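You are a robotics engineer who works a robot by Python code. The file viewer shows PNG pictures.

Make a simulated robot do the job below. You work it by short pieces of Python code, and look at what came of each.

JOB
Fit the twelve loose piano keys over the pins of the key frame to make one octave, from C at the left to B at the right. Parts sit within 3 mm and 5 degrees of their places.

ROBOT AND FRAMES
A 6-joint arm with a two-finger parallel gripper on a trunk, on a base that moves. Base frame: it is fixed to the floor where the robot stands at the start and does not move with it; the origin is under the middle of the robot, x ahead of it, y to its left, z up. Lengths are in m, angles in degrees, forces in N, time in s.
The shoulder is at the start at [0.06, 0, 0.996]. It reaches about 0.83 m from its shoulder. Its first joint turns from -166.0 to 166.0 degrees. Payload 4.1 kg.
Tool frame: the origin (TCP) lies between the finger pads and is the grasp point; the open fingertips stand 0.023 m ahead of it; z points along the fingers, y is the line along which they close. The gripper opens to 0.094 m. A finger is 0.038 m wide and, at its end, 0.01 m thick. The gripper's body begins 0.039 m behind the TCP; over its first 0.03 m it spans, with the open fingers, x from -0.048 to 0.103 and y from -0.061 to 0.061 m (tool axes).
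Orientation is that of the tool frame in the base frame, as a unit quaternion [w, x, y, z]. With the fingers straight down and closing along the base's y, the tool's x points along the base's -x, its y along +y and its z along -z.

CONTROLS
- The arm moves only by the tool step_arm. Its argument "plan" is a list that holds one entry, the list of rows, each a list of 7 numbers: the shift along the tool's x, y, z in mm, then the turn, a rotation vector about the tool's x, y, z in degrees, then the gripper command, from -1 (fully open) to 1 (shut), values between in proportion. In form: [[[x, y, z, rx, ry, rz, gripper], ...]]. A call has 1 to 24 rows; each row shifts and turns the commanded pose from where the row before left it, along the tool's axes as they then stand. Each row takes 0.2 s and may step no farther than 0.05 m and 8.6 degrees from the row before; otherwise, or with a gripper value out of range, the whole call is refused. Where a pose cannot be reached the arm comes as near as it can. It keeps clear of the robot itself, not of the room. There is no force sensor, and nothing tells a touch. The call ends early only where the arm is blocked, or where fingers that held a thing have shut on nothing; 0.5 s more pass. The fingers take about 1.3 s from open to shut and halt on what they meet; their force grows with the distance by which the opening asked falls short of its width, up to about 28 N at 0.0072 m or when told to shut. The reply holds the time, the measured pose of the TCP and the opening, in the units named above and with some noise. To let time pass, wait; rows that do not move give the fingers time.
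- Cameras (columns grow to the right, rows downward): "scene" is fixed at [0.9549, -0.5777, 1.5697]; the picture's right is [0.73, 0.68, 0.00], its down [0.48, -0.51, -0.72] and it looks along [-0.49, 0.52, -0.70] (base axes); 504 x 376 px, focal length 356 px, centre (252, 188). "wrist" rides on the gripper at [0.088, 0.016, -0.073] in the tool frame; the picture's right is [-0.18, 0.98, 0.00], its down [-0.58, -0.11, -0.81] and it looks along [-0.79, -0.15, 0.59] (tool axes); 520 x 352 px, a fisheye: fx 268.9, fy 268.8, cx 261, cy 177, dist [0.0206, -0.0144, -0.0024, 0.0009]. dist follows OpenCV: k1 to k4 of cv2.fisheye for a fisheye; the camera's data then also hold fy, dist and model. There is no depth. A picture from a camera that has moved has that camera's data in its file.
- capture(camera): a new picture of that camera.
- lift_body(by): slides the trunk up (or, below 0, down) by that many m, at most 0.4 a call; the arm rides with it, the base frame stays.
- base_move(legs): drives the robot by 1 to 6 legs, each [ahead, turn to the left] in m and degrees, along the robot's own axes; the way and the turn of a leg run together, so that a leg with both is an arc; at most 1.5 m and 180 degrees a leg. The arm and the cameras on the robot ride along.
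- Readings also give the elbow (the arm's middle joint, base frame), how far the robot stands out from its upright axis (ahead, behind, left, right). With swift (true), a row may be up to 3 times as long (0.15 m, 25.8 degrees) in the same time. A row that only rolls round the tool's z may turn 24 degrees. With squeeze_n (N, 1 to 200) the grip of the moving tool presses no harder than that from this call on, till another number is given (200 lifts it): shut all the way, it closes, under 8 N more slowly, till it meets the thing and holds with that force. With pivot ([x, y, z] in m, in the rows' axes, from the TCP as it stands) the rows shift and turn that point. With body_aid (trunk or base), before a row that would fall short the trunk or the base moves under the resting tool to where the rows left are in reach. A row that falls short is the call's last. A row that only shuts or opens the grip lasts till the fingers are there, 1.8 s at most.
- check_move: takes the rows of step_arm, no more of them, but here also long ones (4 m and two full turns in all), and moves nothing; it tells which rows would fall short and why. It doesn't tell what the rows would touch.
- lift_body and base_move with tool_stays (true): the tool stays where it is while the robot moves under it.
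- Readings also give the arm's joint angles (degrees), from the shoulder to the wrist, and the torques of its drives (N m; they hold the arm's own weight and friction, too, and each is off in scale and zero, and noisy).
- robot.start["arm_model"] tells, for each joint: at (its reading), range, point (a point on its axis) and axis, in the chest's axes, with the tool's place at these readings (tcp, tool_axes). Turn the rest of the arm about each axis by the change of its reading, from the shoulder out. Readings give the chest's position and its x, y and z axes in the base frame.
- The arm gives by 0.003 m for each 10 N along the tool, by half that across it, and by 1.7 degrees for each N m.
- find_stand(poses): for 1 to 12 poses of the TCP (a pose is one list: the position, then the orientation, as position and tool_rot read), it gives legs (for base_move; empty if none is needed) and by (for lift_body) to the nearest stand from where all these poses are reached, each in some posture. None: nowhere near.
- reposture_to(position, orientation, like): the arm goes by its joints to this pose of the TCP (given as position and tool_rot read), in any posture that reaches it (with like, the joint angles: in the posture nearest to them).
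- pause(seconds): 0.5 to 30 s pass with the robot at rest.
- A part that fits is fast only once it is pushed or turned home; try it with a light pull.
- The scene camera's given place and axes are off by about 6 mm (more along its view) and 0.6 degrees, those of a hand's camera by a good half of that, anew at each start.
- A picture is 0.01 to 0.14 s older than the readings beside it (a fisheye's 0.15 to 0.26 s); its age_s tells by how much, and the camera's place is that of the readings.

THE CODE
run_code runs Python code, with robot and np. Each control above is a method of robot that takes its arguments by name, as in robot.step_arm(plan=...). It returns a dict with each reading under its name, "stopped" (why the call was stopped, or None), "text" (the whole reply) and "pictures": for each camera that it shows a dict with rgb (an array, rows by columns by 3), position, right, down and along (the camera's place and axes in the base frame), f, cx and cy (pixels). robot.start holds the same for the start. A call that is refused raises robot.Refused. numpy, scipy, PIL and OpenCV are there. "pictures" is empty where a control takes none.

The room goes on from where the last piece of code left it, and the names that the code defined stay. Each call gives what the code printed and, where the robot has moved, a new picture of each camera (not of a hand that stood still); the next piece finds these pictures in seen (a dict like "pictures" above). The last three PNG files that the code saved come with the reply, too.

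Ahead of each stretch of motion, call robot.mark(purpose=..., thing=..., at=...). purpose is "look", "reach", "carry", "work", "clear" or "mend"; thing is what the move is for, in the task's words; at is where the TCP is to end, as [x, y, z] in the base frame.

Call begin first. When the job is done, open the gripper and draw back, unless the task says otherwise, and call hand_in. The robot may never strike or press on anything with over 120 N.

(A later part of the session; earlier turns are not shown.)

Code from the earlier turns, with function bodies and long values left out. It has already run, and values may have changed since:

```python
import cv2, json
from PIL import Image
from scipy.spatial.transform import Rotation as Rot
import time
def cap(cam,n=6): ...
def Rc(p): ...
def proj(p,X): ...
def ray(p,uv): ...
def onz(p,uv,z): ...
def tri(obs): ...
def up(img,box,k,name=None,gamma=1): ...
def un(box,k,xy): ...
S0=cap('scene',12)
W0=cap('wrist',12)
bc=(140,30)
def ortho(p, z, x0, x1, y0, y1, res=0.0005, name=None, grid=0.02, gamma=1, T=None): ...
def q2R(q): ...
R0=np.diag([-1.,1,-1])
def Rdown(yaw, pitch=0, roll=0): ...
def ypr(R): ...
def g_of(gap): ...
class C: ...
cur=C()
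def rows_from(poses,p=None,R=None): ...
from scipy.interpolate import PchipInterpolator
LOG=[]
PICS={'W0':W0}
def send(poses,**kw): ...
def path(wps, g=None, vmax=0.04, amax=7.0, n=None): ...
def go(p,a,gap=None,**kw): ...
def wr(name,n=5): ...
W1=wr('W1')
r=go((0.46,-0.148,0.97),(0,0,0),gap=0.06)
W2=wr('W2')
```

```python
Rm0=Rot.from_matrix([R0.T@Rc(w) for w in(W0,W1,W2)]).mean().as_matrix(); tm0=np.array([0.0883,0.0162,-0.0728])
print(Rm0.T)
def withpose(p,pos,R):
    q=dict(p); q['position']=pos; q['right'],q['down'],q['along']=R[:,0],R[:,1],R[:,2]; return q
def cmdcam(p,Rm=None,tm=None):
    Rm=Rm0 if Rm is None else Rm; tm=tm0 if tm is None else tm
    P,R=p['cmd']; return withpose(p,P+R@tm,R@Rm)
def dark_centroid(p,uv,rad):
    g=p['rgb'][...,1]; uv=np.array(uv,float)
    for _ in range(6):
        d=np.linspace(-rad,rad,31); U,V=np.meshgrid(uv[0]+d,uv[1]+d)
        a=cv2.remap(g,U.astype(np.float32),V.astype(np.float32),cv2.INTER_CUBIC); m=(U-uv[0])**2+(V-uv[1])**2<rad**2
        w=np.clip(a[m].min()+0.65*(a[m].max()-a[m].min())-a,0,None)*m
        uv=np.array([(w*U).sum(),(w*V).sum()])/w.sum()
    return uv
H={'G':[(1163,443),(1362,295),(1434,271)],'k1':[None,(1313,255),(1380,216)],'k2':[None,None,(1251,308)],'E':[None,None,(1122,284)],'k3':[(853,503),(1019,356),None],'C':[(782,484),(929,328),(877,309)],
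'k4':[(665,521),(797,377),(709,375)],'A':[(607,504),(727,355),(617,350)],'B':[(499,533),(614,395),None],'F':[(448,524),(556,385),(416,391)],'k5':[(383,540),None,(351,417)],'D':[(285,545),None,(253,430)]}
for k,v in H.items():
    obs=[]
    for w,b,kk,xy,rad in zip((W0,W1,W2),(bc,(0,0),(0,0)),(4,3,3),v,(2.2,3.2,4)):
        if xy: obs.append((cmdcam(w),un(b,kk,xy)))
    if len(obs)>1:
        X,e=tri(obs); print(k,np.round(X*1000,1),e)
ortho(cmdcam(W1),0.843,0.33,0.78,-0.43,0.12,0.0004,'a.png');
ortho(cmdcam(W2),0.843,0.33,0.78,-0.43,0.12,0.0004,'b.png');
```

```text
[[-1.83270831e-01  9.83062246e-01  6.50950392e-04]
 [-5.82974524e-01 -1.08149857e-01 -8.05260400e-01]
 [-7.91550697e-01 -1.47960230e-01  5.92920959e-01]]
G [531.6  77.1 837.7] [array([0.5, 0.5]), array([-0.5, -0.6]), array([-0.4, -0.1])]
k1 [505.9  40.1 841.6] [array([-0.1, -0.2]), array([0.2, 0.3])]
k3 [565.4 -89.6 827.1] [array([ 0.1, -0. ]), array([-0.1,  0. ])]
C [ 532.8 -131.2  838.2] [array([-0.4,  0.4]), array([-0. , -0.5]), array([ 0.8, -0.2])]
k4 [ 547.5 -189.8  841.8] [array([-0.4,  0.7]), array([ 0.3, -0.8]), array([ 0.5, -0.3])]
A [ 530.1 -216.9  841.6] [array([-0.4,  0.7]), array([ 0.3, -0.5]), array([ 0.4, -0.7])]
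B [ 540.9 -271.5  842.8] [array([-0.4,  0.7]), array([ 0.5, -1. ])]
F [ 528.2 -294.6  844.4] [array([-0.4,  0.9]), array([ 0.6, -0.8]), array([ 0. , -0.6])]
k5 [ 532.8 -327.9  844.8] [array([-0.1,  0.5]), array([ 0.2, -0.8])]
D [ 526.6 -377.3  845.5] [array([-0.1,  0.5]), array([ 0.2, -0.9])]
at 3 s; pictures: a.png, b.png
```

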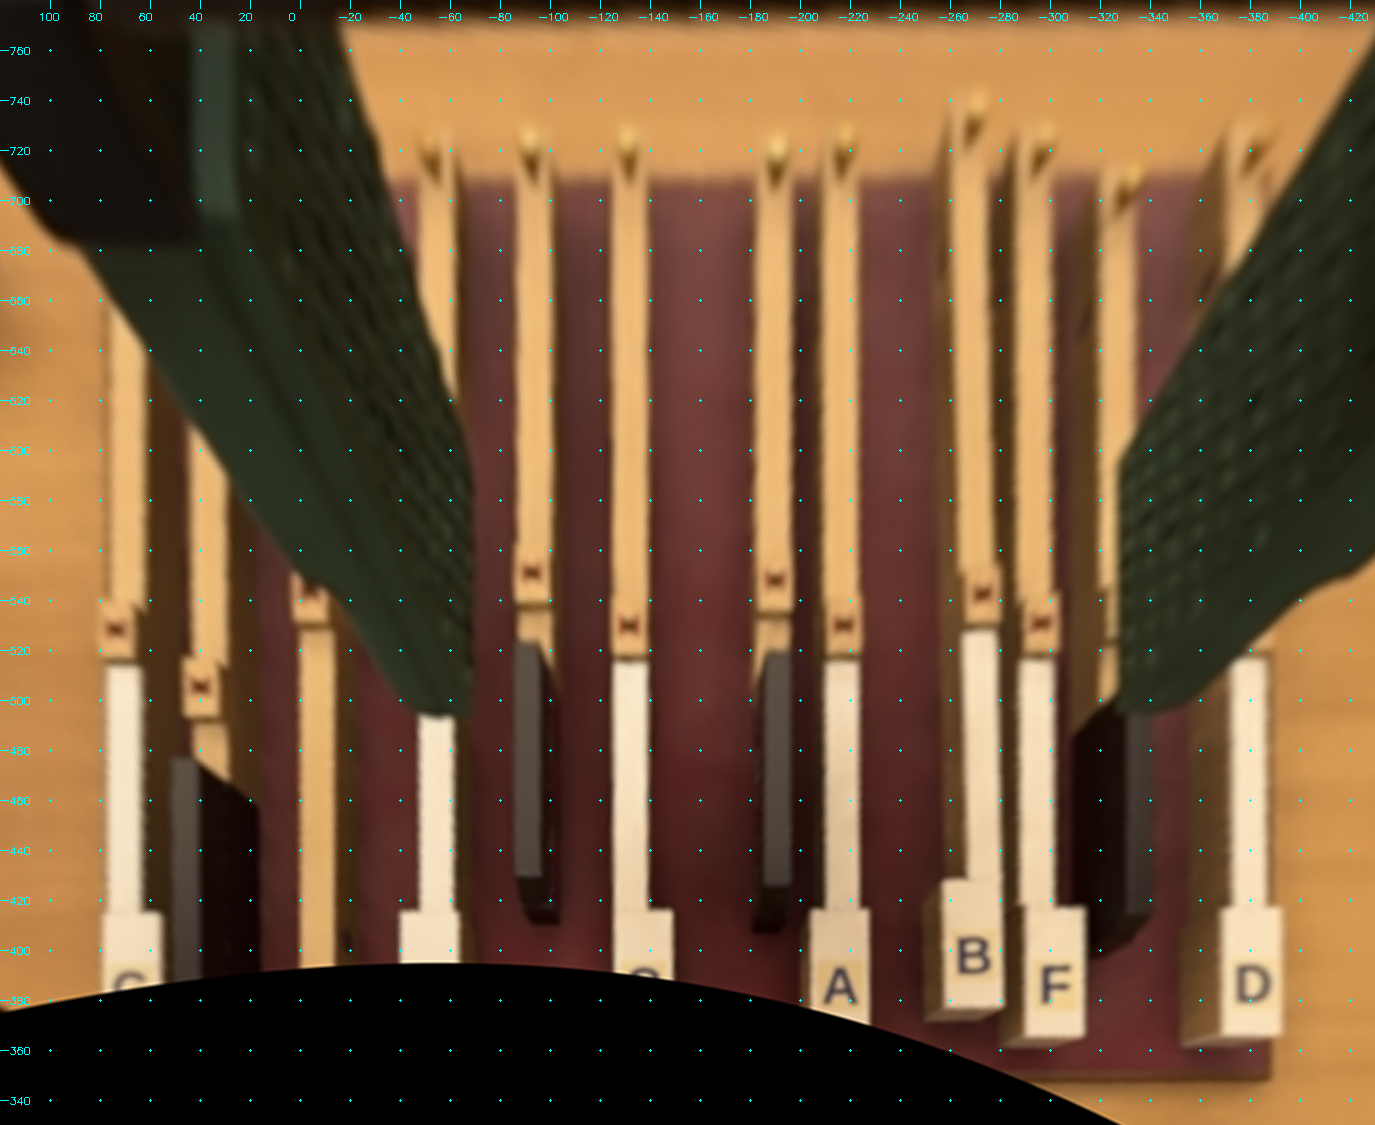

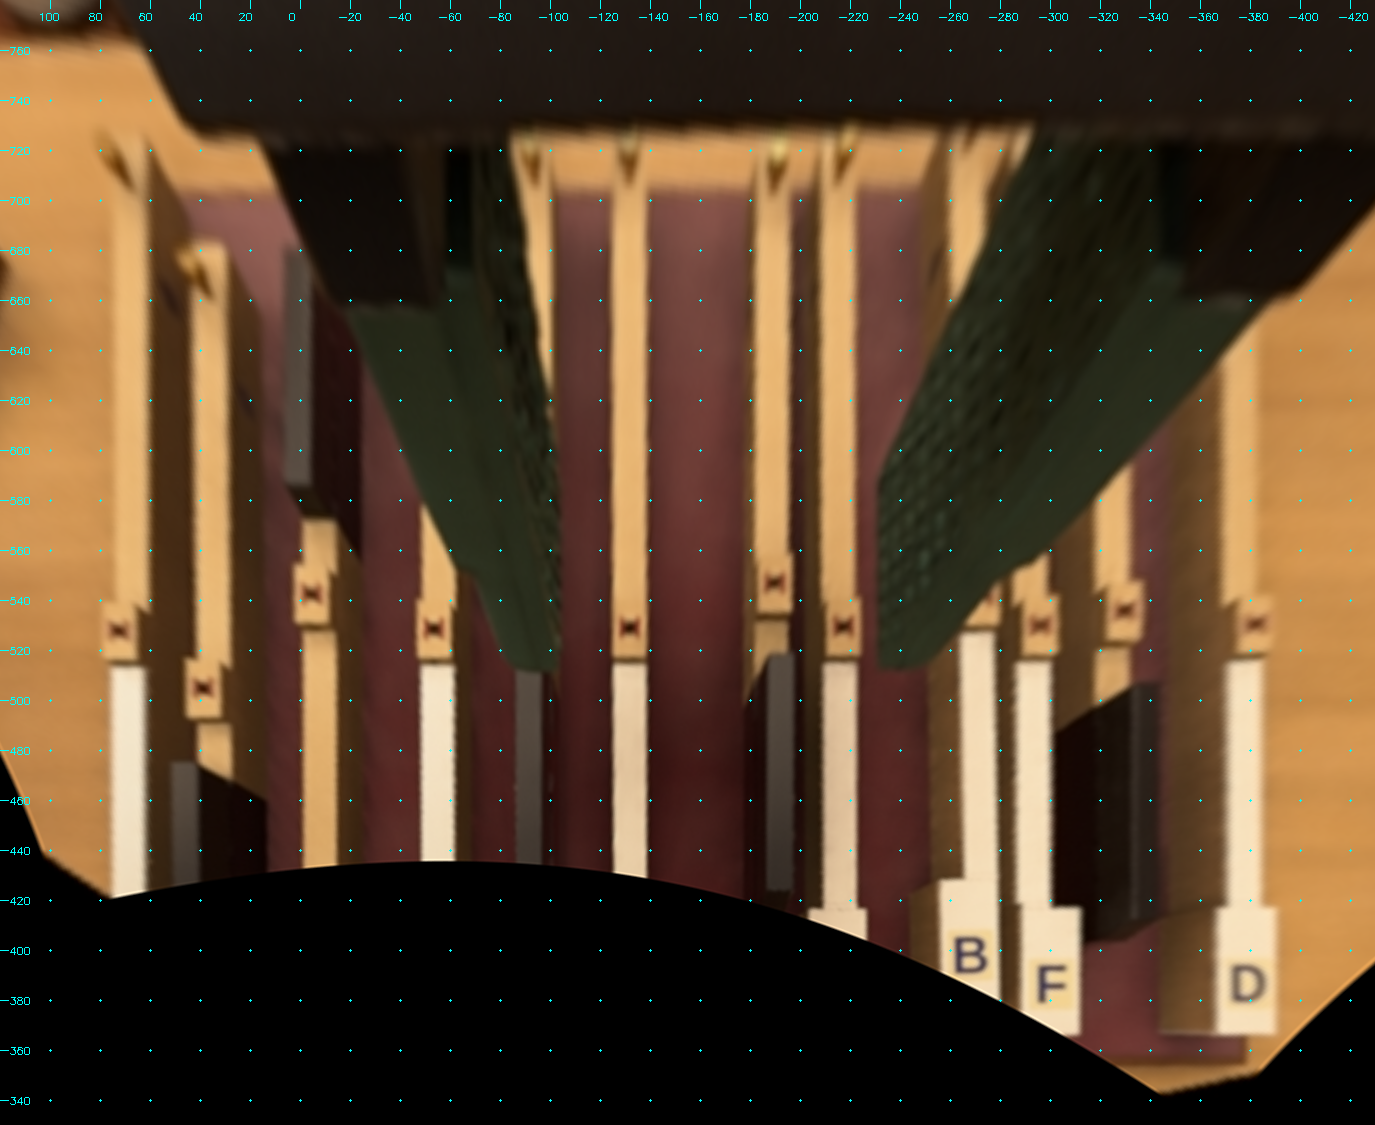

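```python
r=go((0.515,-0.133,0.897),(0,0,0),gap=0.028); W3=wr('W3',8)
up(W3['rgb'],(0,0,520,240),3,'a.png');up(W3['rgb'],(180,0,360,180),7,'b.png',gamma=0.7);
```

```text
t 4.3 cmd [ 515. -133.  897.] [0. 0. 0.] err [-0.8  0.4  2. ] [-0.11  0.23 -0.11] gap 0.0279 tq [0.13, -14.4, 0.52, -5.78, 0.0, -0.19, -0.18]
W3 cam in cmd tool [ 86.3  16.5 -73.5] [ 0.026  0.205 -0.151] sd 1.1102230246251565e-16
at 4 s; pictures: scene, wrist, a.png, b.png
```

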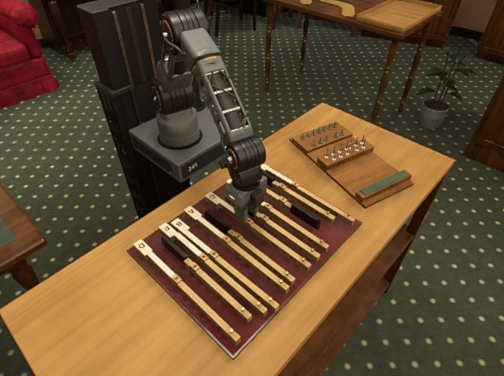

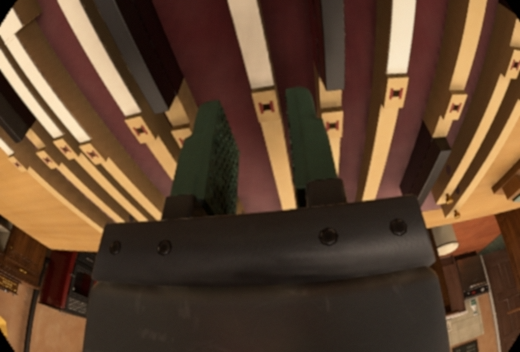

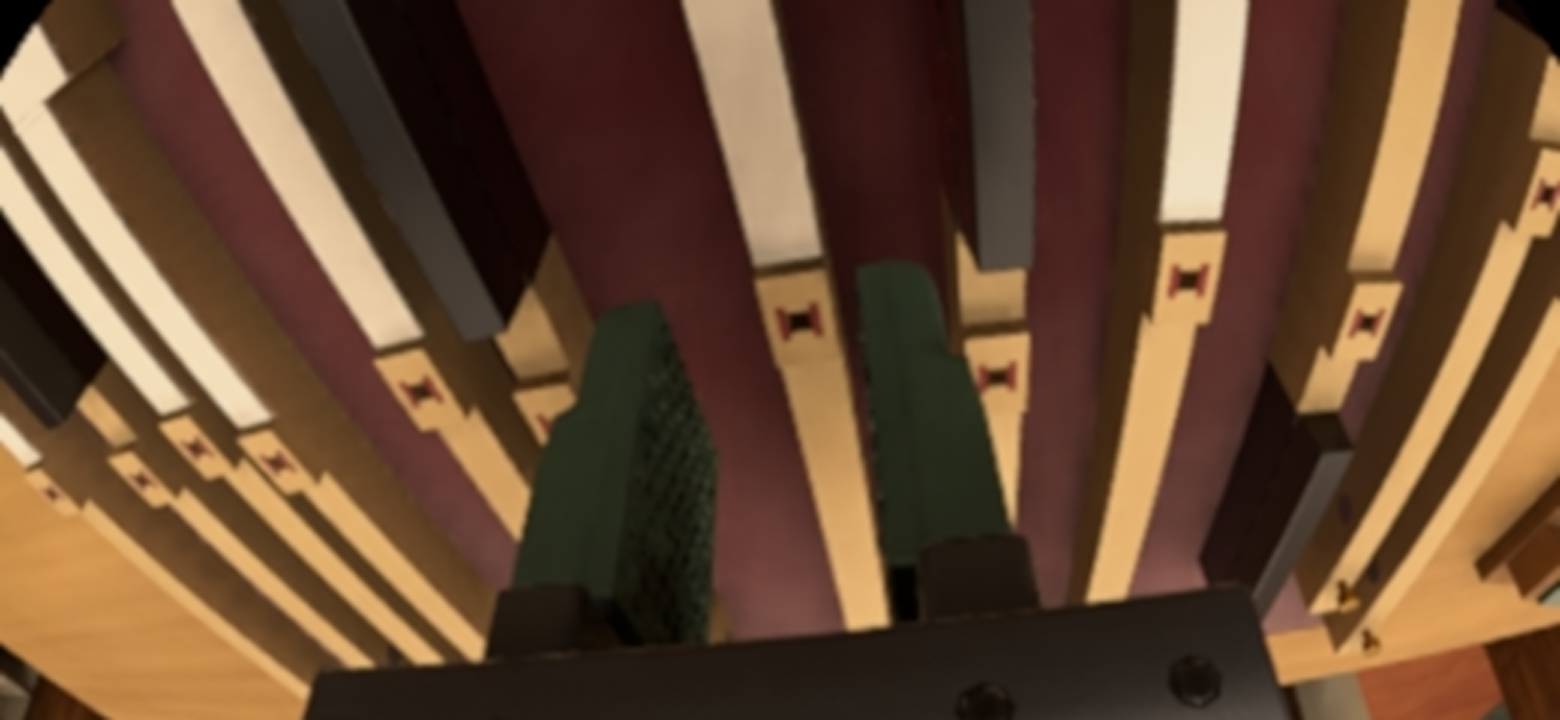

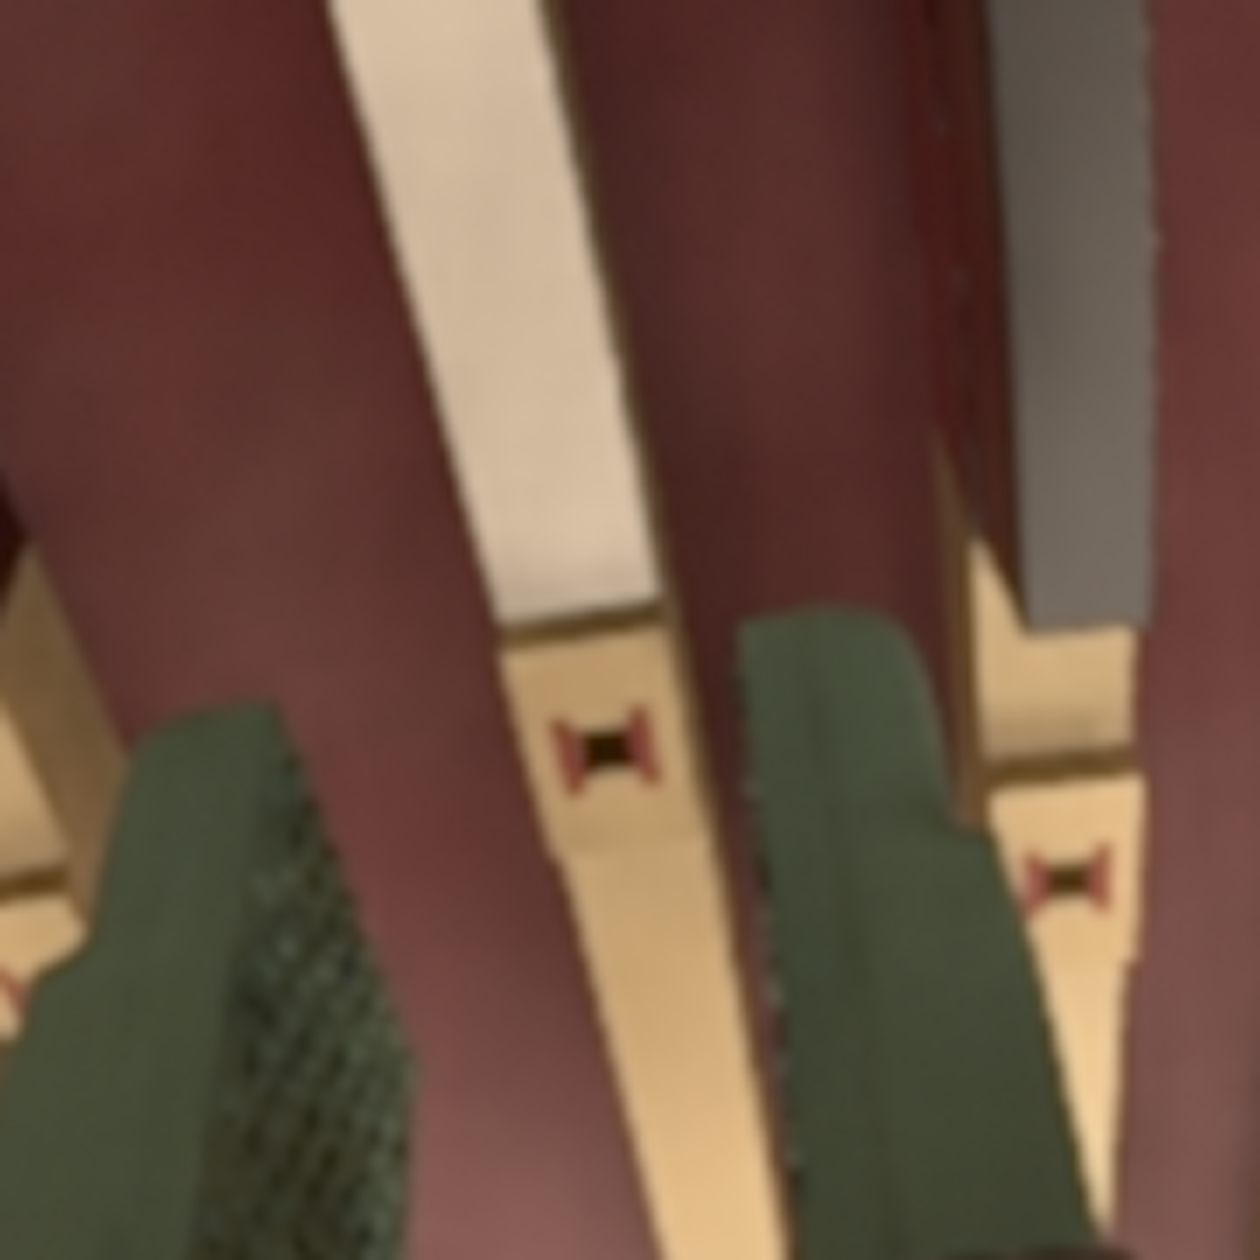

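```python
def fingerpt(obs,sgn):
    o=[(withpose(W0,tm0-np.array([0,sgn*g/2000,0]),Rm0),un((0,0),3,xy)) for g,xy in obs]
    X,e=tri(o); return np.round(X*1000,1),e
G3=(94,59.8,27.9)
for n,sg,pts in [('+tip in',1,[(1083,243),(968,254),(857,268)]),('-tip in',-1,[(466,344),(559,323),(657,302)]),('-tip far',-1,[(549,484),(632,468),(717,452)]),('+step out',1,[(1217,340),(1088,344),(963,358)]),('-step out',-1,[(364,456),(455,438),(555,418)]),('+blk out',1,[(1312,503),(1172,519),(1025,538)]),('-blk out',-1,[(290,612),(388,603),(498,590)]),('+tip out',1,[(1140,248),(1032,257),(925,268)]),('-tip out',-1,[(420,358),(510,335),(605,315)]),('+step in',1,[(1195,336),(1070,340),(948,352)])]:
    print(n,fingerpt(list(zip(G3,pts)),sg))
import os; print(os.cpu_count())
up(W3['rgb'],(60,0,220,140),8,'a.png',gamma=0.45);up(W3['rgb'],(380,90,500,230),8,'b.png',gamma=0.45);up(W2['rgb'],(0,0,160,160),7,'c.png',gamma=0.45);
```

```text
+tip in (array([20.8,  0.2, 23.2]), [array([0.1, 0.3]), array([-0.1,  0. ]), array([ 0. , -0.3])])
-tip in (array([19.3, -2.1, 23.9]), [array([-0.2, -0.4]), array([ 0.2, -0.2]), array([-0. ,  0.6])])
-tip far (array([-14.2,  -1. ,  22.2]), [array([-0.4, -1.4]), array([ 0.2, -0. ]), array([0.2, 1.5])])
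+step out (array([21.8, 11.7,  0. ]), [array([-0.3, -1.2]), array([0.5, 0.8]), array([-0.2,  0.4])])
-step out (array([ 18.9, -14.5,   2.3]), [array([-0.2, -0.3]), array([ 0.2, -0.2]), array([-0. ,  0.6])])
+blk out (array([ 20.5,  14.5, -25.9]), [array([0. , 0.1]), array([-0. ,  0.3]), array([-0. , -0.4])])
-blk out (array([ 20.7, -15.5, -26.2]), [array([-0. , -0.3]), array([-0. , -0.3]), array([0.1, 0.7])])
+tip out (array([17.8, 10. , 25.3]), [array([0.1, 0.2]), array([-0.2, -0.1]), array([ 0.1, -0.2])])
-tip out (array([20.6, -9.6, 21.4]), [array([-0.2, -0.6]), array([0.1, 0.2]), array([0. , 0.4])])
+step in (array([19.7, 10.3,  3.5]), [array([-0.2, -1.4]), array([0.3, 0.6]), array([-0. ,  0.8])])
2
at 4 s; pictures: a.png, b.png, c.png
```

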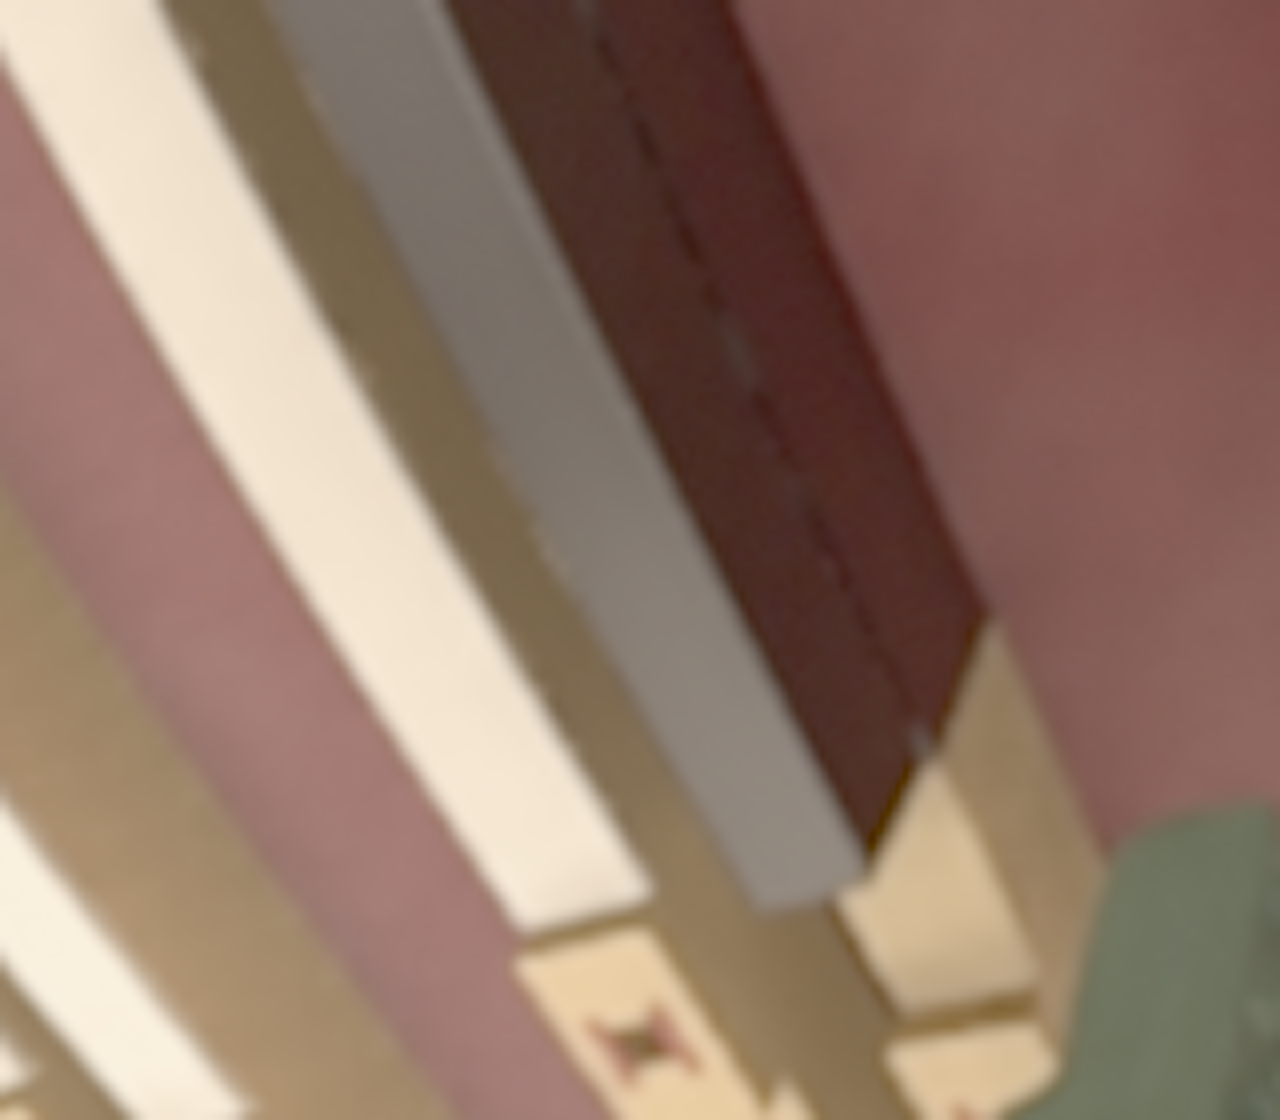

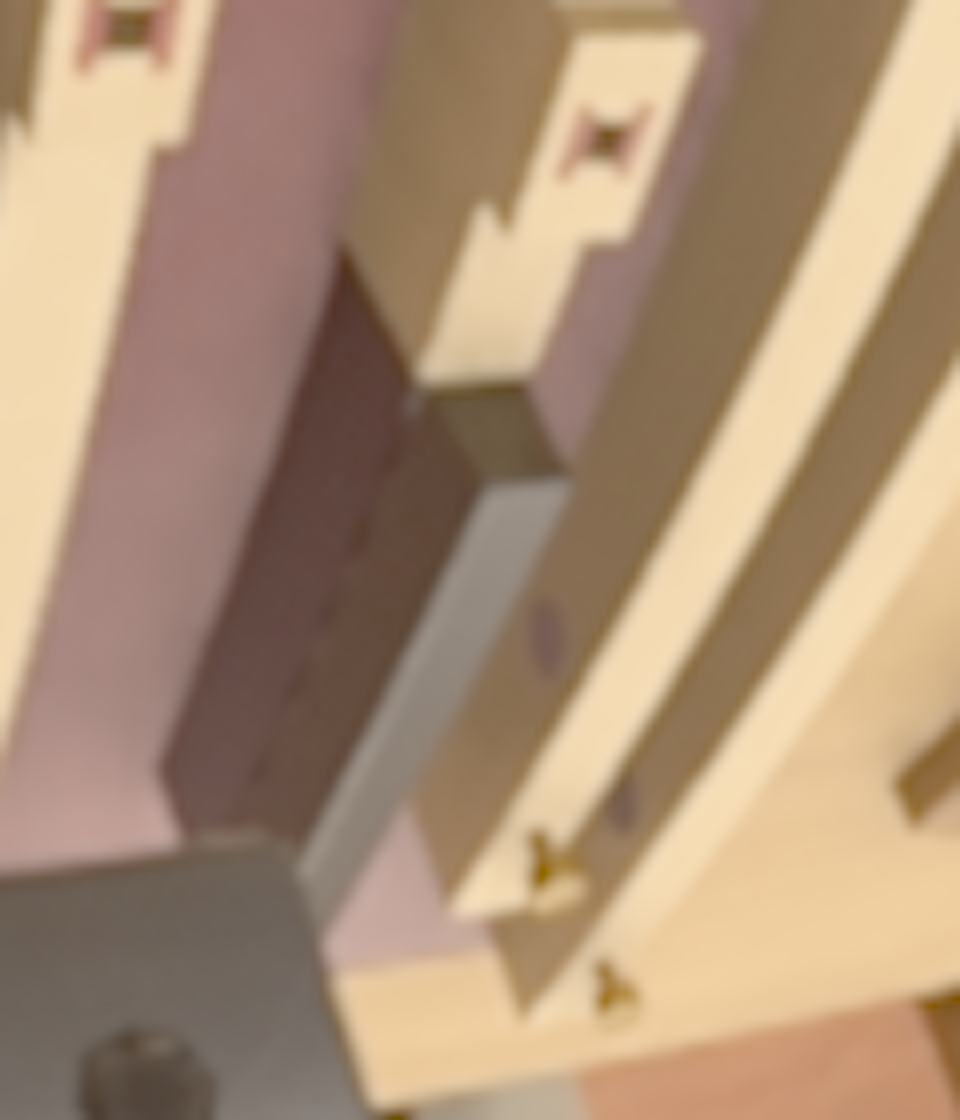

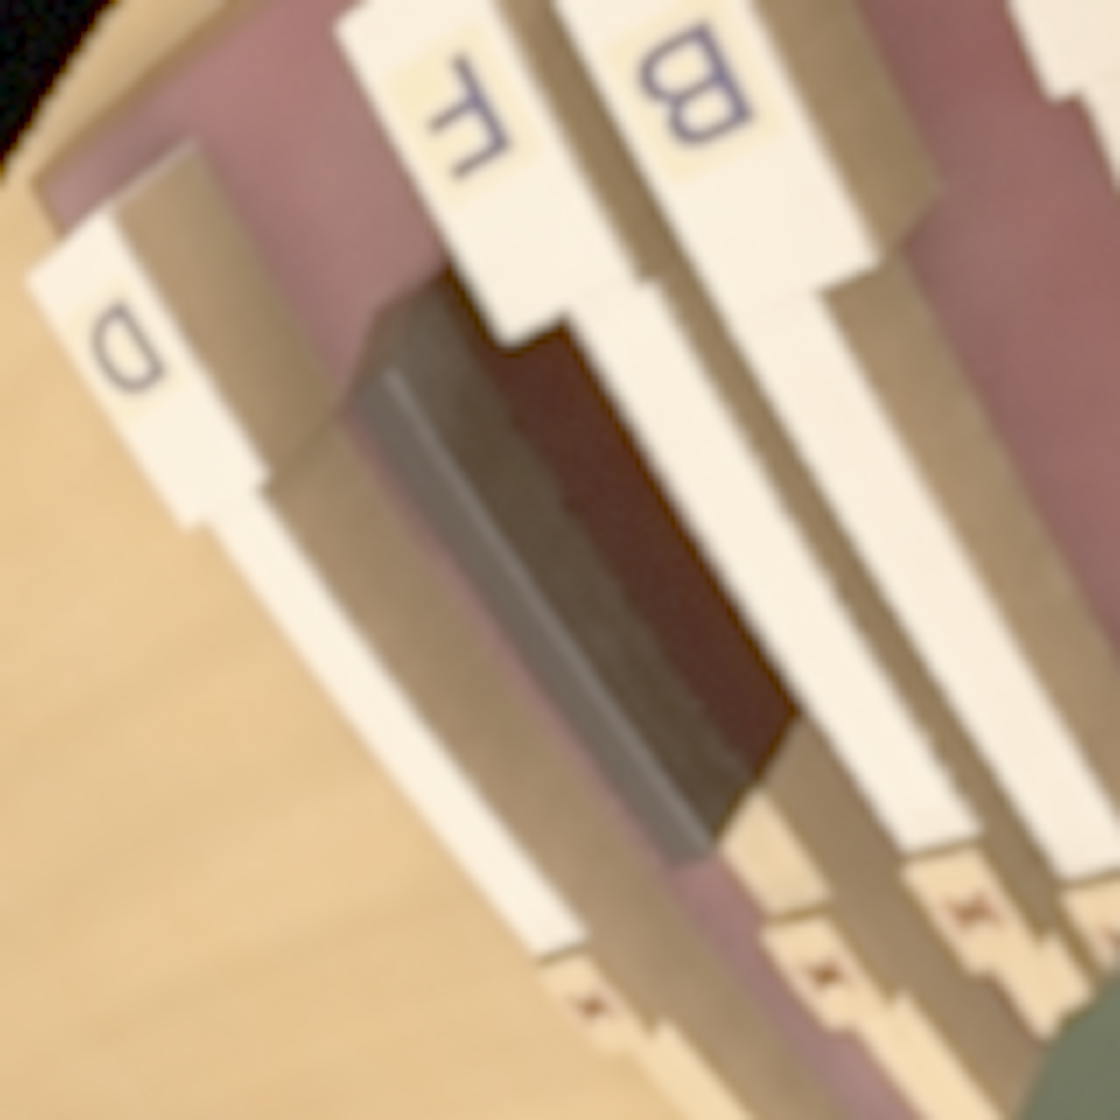

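```python
open('fit.py','w').write('''
import numpy as np, cv2
from scipy.spatial.transform import Rotation as Rot
from scipy.ndimage import gaussian_filter1d
def eul(y,p,r):
    y,p,r=np.radians([y,p,r]); cy,sy,cp,sp,cr,sr=np.cos(y),np.sin(y),np.cos(p),np.sin(p),np.cos(r),np.sin(r)
    return np.array([[cy*cp,cy*sp*sr-sy*cr,cy*sp*cr+sy*sr],[sy*cp,sy*sp*sr+cy*cr,sy*sp*cr-cy*sr],[-sp,cp*sr,cp*cr]])
def rv(v): return cv2.Rodrigues(np.radians(np.array(v,float)))[0]
def pose6(P,n): return np.array([P[n+'.x'],P[n+'.y'],P[n+'.z']]),eul(P[n+'.yaw'],P[n+'.pitch'],P[n+'.roll'])
D6=('x','y','z','yaw','pitch','roll')
def set6(P,n,v):
    for k,x in zip(D6,v): P[n+'.'+k]=float(x)
def get6(P,n): return np.array([P[n+'.'+k] for k in D6])
def n6(n): return [n+'.'+k for k in D6]
# kinds: 0 step edge, 1 dark ridge, 9 only blocks neighbours
def keygeom(P,k):
    w=P['w']/2;h=P['h'];hb=P['hb'];bl=P['bl'];S=[];B=[]
    def L(x0,x1,y,z,kind=0): S.append((x0,y,z,x1,y,z,kind))
    def T(x,y0,y1,z,kind=0): S.append((x,y0,z,x,y1,z,kind))
    def V(x,y,z0,z1,kind=0): S.append((x,y,z0,x,y,z1,kind))
    white=k[0]!='k'
    Lb=P['Lb'] if white else P['kLb']
    for s in(-1,1):
        L(bl,Lb-35,s*w,h); L(-bl,bl,s*w,hb); L(-bl,Lb-35,s*w,0,2); L(Lb-35,Lb,s*w,h,9)
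    T(-bl,-w,w,hb); T(Lb,-w,w,h,9)
    B+=[(-bl,bl,-w,w,0,hb),(0,Lb,-w,w,0,h)]
    if white:
        hi=P['hi'];Lf=P['Lf'];Ls=P['Ls'];o=P['off'+k];hw=P['hw']/2
        for s in(-1,1):
            L(-Ls,-bl,s*w,hi);L(-Ls,-bl,s*w,0,2);L(-Lf,-Ls,o+s*hw,hi);L(-Lf,-Ls,o+s*hw,0,2);T(-Ls,s*w,o+s*hw,hi);V(-Lf,o+s*hw,0,hi,9)
        T(-Lf,o-hw,o+hw,hi);T(-Lf,o-hw,o+hw,0,9);T(-bl,-w,w,hi)
        B+=[(-Ls,0,-w,w,0,hi),(-Lf,-Ls,o-hw,o+hw,0,hi)]
    else:
        Lf=P['kLf'];Ls=P['kLs'];Lt=P['kLt'];hk=P['hk'];wk=P['wk']/2
        for s in(-1,1):
            L(-Ls,-bl,s*w,h);L(-Ls,-bl,s*w,0,2);L(-Lf,-Ls,s*w,0,2);L(-Lt,-Ls,s*wk,hk);V(-Ls,s*w,0,h,2);V(-Lf,s*w,0,h,2)
        T(-Ls,-wk,wk,hk);T(-Lt,-wk,wk,hk);T(-Lf,-w,w,0,2);T(-bl,-w,w,h);T(-Ls,-wk,wk,h)
        B+=[(-Lf,0,-w,w,0,h),(-Lt,-Ls,-wk,wk,0,hk),(-Lf+2,-Ls,-wk-.5,wk+.5,0,(h+hk)/2)]
    S.append((0,0,hb,0,0,hb,3))
    return np.array(S),np.array(B)
def hidden(c,X,t,R,B,eps=0.15):
    c=(c-t)@R; X=(X-t)@R; d=X-c; d=np.where(abs(d)<1e-9,1e-9,d); out=np.zeros(len(X),bool)
    for b in B:
        t0=(b[0::2]+eps-c)/d; t1=(b[1::2]-eps-c)/d
        a=np.minimum(t0,t1).max(1); e=np.maximum(t0,t1).min(1)
        out|=(a<e)&(a<1)&(e>0)
    return out
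''')
exec(open('fit.py').read())
from scipy.spatial import cKDTree
def gripmask(gap):
    m=np.zeros((352,520),np.uint8); c=withpose(W0,tm0*1000,Rm0)
    for s in(-1,1):
        for (x0,x1,y0,y1,z0,z1) in[(-19,20.5,0,10.8,0,23.8),(-19,21,0,14.5,-26,3),(-19,21,0,15.5,-45,-25)]:
            g=np.array(np.meshgrid(np.linspace(x0,x1,5),s*(gap/2+np.linspace(y0,y1,2))-0.5,np.linspace(z0,z1,5))).reshape(3,-1).T
            cv2.fillConvexPoly(m,cv2.convexHull(np.round(proj(c,g)).astype(np.int32)),1)
    cv2.fillPoly(m,[np.array([(103,222),(260,211),(417,194),(450,352),(80,352)],np.int32)],1)
    U,V=np.meshgrid(np.arange(520),np.arange(352)); m[np.hypot(U-261,V-177)>292]=1
    m=cv2.dilate(m,np.ones((7,7),np.uint8)); m[:3]=1;m[:,:3]=1;m[:,-3:]=1; m[-3:]=1
    return m>0
P=dict(w=13.,h=20.,hi=22.,hb=24.,bl=11.,Lb=200.,Lf=162.,Ls=112.,hw=22.8,kLb=180.,kLf=130.,kLt=125.,kLs=35.,hk=34.,wk=10.,bias=0.,bias2=0.,zmat=819.,
 offC=-4.9,offD=0.,offE=4.2,offF=-4.6,offG=-1.5,offA=1.5,offB=4.9)
set6(P,'he',[0]*6)
for k,(x,y,a) in dict(G=(529,70,0),k1=(505,35,0),k2=(543,-7,180),E=(529,-55,0),k3=(550,-93,0),C=(529,-132,0),k4=(547,-189,0),A=(529,-216,0),B=(541,-271,0.8),F=(530,-294,0),k5=(535,-327,0),D=(530,-377,0)).items(): set6(P,k,[x,y,0,a,0,0])
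KEYS=['G','k1','k2','E','k3','C','k4','A','B','F','k5','D']
STATE={k:('mat',k) for k in KEYS}   # where: mat / hand / frame, and the name of its pose
def toolpose(P,v):
    p,R=PICS[v]['cmd']; d=get6(P,v)
    return p*1000+d[:3], eul(*d[3:])@R
def campose(P,v):
    if PICS[v].get('model')!='fisheye':
        d=get6(P,'sc'); return S0['position']*1000+d[:3], eul(*d[3:])@Rc(S0)
    t,R=toolpose(P,v); d=get6(P,'he')
    return t+R@(tm0*1000+d[:3]), R@eul(*d[3:])@Rm0
def objpose(P,v,k):
    if k=='fr': return pose6(P,'fr')
    wh,n=PICS[v]['state'][k]; t,R=pose6(P,n)
    if wh=='mat': return t+[0,0,P['zmat']],R
    if wh=='hand':
        tt,RR=toolpose(P,PICS[v].get('twin',v)); RR=RR@R0
    else: tt,RR=pose6(P,'fr')
    return tt+RR@t,RR@R
def geom(P,k): return framegeom(P) if k=='fr' else keygeom(P,k)
def cam(P,v): return withpose(PICS[v],*campose(P,v))
def reg(v):
    p=PICS[v]; p['state']=dict(STATE); set6(P,v,[0]*6)
    if p.get('model')=='fisheye': p['mask']=gripmask(p['rd']['finger_gap']*1000)
    p['lin']=((p['rgb']/255.)**1.5).astype(np.float32)
def samples(P,v,step=3.0):
    p=PICS[v]; c=cam(P,v); objs=list(p['state']); G={k:(geom(P,k),objpose(P,v,k)) for k in objs}
    o=[]
    for j,k in enumerate(objs):
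        (S,B),(t,R)=G[k]; A=S[:,:3]@R.T+t; E=S[:,3:6]@R.T+t
        for i in range(len(S)):
            if S[i,6] in(3,4): tt=np.array([0.])
            else:
                u=np.linspace(0,1,12); q=proj(c,A[i]+u[:,None]*(E[i]-A[i])); s=np.r_[0,np.cumsum(np.linalg.norm(np.diff(q,axis=0),axis=1))]
                n=max(1,int(s[-1]/1.0)); tt=np.interp((np.arange(n)+.5)/n*s[-1],s,u)
            X=A[i]+tt[:,None]*(E[i]-A[i]); d=(E[i]-A[i])+1e-9; d=d/np.linalg.norm(d)
            pick=((np.arange(len(tt))-len(tt)//2)%int(step)==0)
            o.append(np.c_[np.full(len(tt),j),np.full(len(tt),i),tt,X,np.tile(d,(len(tt),1)),np.full(len(tt),S[i,6]),pick,np.full(len(tt),S[i,7] if S.shape[1]>7 else i)])
    o=np.concatenate(o); uv=proj(c,o[:,3:6]); Hh,Ww=p['mask'].shape
    ok=(uv[:,0]>0)&(uv[:,0]<Ww-1)&(uv[:,1]>0)&(uv[:,1]<Hh-1); o=o[ok];uv=uv[ok]
    ok=~p['mask'][np.round(uv[:,1]).astype(int),np.round(uv[:,0]).astype(int)]; o=o[ok];uv=uv[ok]
    hid=np.zeros(len(o),bool)
    for k in objs: hid|=hidden(c['position'],o[:,3:6],*G[k][1],G[k][0][1])
    o=o[~hid];uv=uv[~hid]
    tg=proj(c,o[:,3:6]+0.05*o[:,6:9])-uv; tg/=np.linalg.norm(tg,axis=1,keepdims=True)+1e-12
    return objs,o,uv,np.c_[-tg[:,1],tg[:,0]]
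def prof(img,uv,nr,d):
    tg=np.c_[nr[:,1],-nr[:,0]]; a=0
    for s in(-.7,0,.7):
        q=(uv[:,None,:]+s*tg[:,None,:]+d[None,:,None]*nr[:,None,:]).astype(np.float32)
        a=a+cv2.remap(img,q[...,0],q[...,1],cv2.INTER_LANCZOS4,borderMode=cv2.BORDER_REPLICATE)/3
    return a
def holecentre(P,v,k):
    t,R=objpose(P,v,k); c=cam(P,v); ctr=np.zeros(2)
    for _ in range(4):
        X,Y=np.meshgrid(np.arange(-6.5,6.51,.25)+ctr[0],np.arange(-4.75,4.76,.25)+ctr[1],indexing='ij')
        W_=np.stack([X,Y,X*0+P['hb']],-1)@R.T+t
        q=proj(c,W_).astype(np.float32)
        a=cv2.remap(np.ascontiguousarray(PICS[v]['lin'][...,1]),q[...,0],q[...,1],cv2.INTER_CUBIC)
        w=np.clip(0.8*np.percentile(a,85)-a,0,None)
        if w.sum()<=0: return None
        ctr=np.array([(w*X).sum(),(w*Y).sum()])/w.sum()
    if abs(ctr).max()>3 or cv2.remap(cv2.erode(PICS[v]['mask'].astype(np.uint8),np.ones((7,7),np.uint8)),q[...,0],q[...,1],cv2.INTER_NEAREST,borderValue=1).any(): return None
    for kk in PICS[v]['state']:
        if hidden(c['position'],W_[::10,::10].reshape(-1,3),*objpose(P,v,kk),geom(P,kk)[1]).any(): return None
    if np.linalg.norm(q[0,0]-q[0,-1])<9 or np.linalg.norm(q[0,0]-q[-1,0])<9: return None
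    return proj(c,R@np.r_[ctr,P['hb']]+t)
def measure(P,v,rng=2.0,sep=3.2,only=None):
    objs,o,uv,nr=samples(P,v); p=PICS[v]
    gid=o[:,0]*10000+o[:,11]; tr=cKDTree(uv); idx=np.where((o[:,10]>0)&(o[:,9]!=9))[0]
    if only is not None: idx=np.array([i for i in idx if objs[int(o[i,0])] in only],int)
    nb=tr.query_ball_point(uv[idx],sep)
    idx=np.array([i for i,l in zip(idx,nb) if o[i,9]==3 or (gid[l]==gid[i]).all()],int)
    out=[]
    d=np.arange(-rng-2.5,rng+2.51,0.1); inn=abs(d)<=rng
    ii=idx[o[idx,9]!=3]
    if len(ii):
        a=prof(p['lin'],uv[ii],nr[ii],d)
        g1=gaussian_filter1d(a,5,axis=1,order=1)*10; g=np.linalg.norm(g1,axis=2)
        g2=(gaussian_filter1d(a,6,axis=1,order=2,truncate=6)*100).sum(2)
        for j,i in enumerate(ii):
            kind=o[i,9]; gg=np.where(inn,g2[j] if kind==1 else g[j],-1); m=gg.argmax()
            if abs(d[m])>rng-0.15 or gg[m]<0.012: continue
            pol=np.sign(g1[j,m].sum()) if kind!=1 else 0
            lo,hi_=sorted([a[j,max(m-20,0)].sum(),a[j,min(m+20,len(d)-1)].sum()]); pol*=(hi_-lo)/(hi_+lo+1e-6)
            sig=np.hypot(0.2 if kind!=2 else 0.4,0.008/gg[m])
            out.append((o[i,0],o[i,1],o[i,2],*(uv[i]+d[m]*nr[i]),*nr[i],pol,sig))
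    for i in idx[o[idx,9]==3]:
        k=objs[int(o[i,0])]
        if p['state'][k][0]=='frame': continue
        q=holecentre(P,v,k)
        if q is not None:
            for n in((1,0),(0,1)): out.append((o[i,0],o[i,1],0,*q,*n,0,0.08))
    out=np.array(out).reshape(-1,9)
    return {k:out[out[:,0]==j] for j,k in enumerate(objs) if (out[:,0]==j).any()}
class Track(dict):
    def __getitem__(s,k): s.used.add(k); return dict.__getitem__(s,k)
def blockres(P,v,k,m,gc=None):
    if gc is None: S=geom(P,k)[0]
    else:
        if k not in gc: gc[k]=geom(P,k)[0]
        S=gc[k]
    t,R=objpose(P,v,k); s=S[m[:,1].astype(int)]
    X=(s[:,:3]+m[:,2:3]*(s[:,3:6]-s[:,:3]))@R.T+t
    b=P['bias'] if PICS[v].get('model')=='fisheye' else P['bias2']
    return (((proj(cam(P,v),X)-m[:,3:5])*m[:,5:7]).sum(1)-b*m[:,7])/m[:,8]
def solve(P,views,free,rngs=(3,2,1.5),only=None,infl=2.5,verbose=True,extra=None):
    # free: name -> (prior mean or None, sigma)
    names=list(free); mu=np.array([P[n] if free[n][0] is None else free[n][0] for n in names]); sg=np.array([free[n][1] for n in names])
    for rng in rngs:
        blocks=[(v,k,m) for v in views for k,m in measure(P,v,rng,max(3.2,rng+1.2),only).items()]
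        if extra: blocks+=extra
        deps=[]
        for b in blocks:
            T=Track(P); T.used=set(); blockres(T,*b); deps.append(T.used)
        off=np.r_[0,np.cumsum([len(b[2]) for b in blocks])]
        for it in range(2):
            gc={}; r=np.concatenate([blockres(P,*b,gc) for b in blocks]); J=np.zeros((len(r),len(names)))
            for j,n in enumerate(names):
                Q=dict(P); Q[n]+=1e-3; gc={}
                for i,b in enumerate(blocks):
                    if n in deps[i]: J[off[i]:off[i+1],j]=(blockres(Q,*b,gc)-r[off[i]:off[i+1]])/1e-3
            x=np.array([P[n] for n in names]); dx=np.zeros(len(x))
            for cc in(8,4,2.5,2,2):
                w=1/(1+((r+J@dx)/cc)**2)/infl**2
                Hs=J.T@(J*w[:,None])+np.diag(1/sg**2); dx=np.linalg.solve(Hs,-J.T@(w*r)-(x-mu)/sg**2)
            for n,xx in zip(names,x+dx): P[n]=float(xx)
    r=r+J@dx
    if verbose: print('n',len(r),'med',round(np.median(abs(r)),2),'out',round((abs(r)>3).mean(),3))
    solve.blocks=blocks; solve.cov=np.linalg.inv(Hs); solve.names=names
    return dict(zip(names,np.sqrt(np.diag(solve.cov))))
def show(v,name,box=(0,0,520,240),k=3,gamma=0.7,meas=False):
    a=up(PICS[v]['rgb'],box,k,gamma=gamma).copy(); objs,o,uv,nr=samples(P,v)
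    f=lambda q:(int(round((q[0]-box[0]+.5)*k-.5)),int(round((q[1]-box[1]+.5)*k-.5)))
    for q in uv: cv2.circle(a,f(q),0 if k<5 else 1,(0,255,255),-1)
    if meas:
        for vv,kk,m in solve.blocks:
            if vv==v:
                for q,r in zip(m[:,3:5],blockres(P,vv,kk,m)): cv2.circle(a,f(q),1 if k<5 else 2,(0,0,255) if abs(r)<3 else(255,0,0),-1)
    Image.fromarray(a).save(name)
def vfree(v,sp=0.6,sr=0.12): return {n:(0,sp if i<3 else sr) for i,n in enumerate(n6(v))}
def hefree(): return {n:(0,2.5 if i<3 else 0.4) for i,n in enumerate(n6('he'))}
def kfree(n,s=5): return {n+'.x':(None,s),n+'.y':(None,s),n+'.yaw':(None,2)}
VS=['W0','W1','W2','W3']
for v in VS: reg(v)
H['k3'][0]=None
H3={'k1':(1546,193),'k2':(1366,323),'E':(1189,280),'k3':(997,377),'C':(800,321),'A':(421,389),'B':(278,461),'F':(196,447),'k5':(142,480),'D':(52,494)}
ex=[]
for k,vv in H.items():
    for v,b,kk,xy in zip(VS,(bc,(0,0),(0,0),(0,0)),(4,3,3,3),vv+[H3.get(k)]):
        if xy:
            i=len(keygeom(P,k)[0])-1; q=un(b,kk,xy); ex.append((v,k,np.array([(0,i,0,*q,1,0,0,.15),(0,i,0,*q,0,1,0,.15)])))
fr={**hefree(),'zmat':(None,10)}
for v in VS: fr.update(vfree(v))
for k in KEYS: fr.update(kfree(k))
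t=time.time(); sd=solve(P,VS,fr,rngs=(3,),only=[],extra=ex); print(time.time()-t)
for n in['he']+VS+KEYS: print(n,np.round(get6(P,n),2))
print(P['zmat'])
show('W1','a.png');show('W3','b.png')
```

```text
n 72 med 0.65 out 0.056
0.4231274127960205
he [-3.27 -0.59  0.34  0.04 -0.1  -0.17]
W0 [ 0.33 -0.06  0.37 -0.04 -0.14  0.01]
W1 [-0.41  0.07 -0.72  0.01  0.11 -0.01]
W2 [-1.05 -0.04  0.45  0.02  0.06 -0.  ]
W3 [ 1.32 -0.01 -0.11  0.01 -0.04  0.02]
G [527.34  69.24   0.     0.     0.     0.  ]
k1 [504.51  35.73   0.     0.     0.     0.  ]
k2 [541.88  -6.62   0.   180.     0.     0.  ]
E [527.9  -54.81   0.     0.     0.     0.  ]
k3 [549.32 -94.04   0.     0.     0.     0.  ]
C [ 528.15 -132.06    0.      0.      0.      0.  ]
k4 [ 545.65 -189.16    0.      0.      0.      0.  ]
A [ 527.95 -215.82    0.      0.      0.      0.  ]
B [ 539.92 -270.01    0.      0.8     0.      0.  ]
F [ 528.45 -293.23    0.      0.      0.      0.  ]
k5 [ 534.37 -326.53    0.      0.      0.      0.  ]
D [ 528.63 -376.3     0.      0.      0.      0.  ]
823.3540646542598
at 4 s; pictures: a.png, b.png
```

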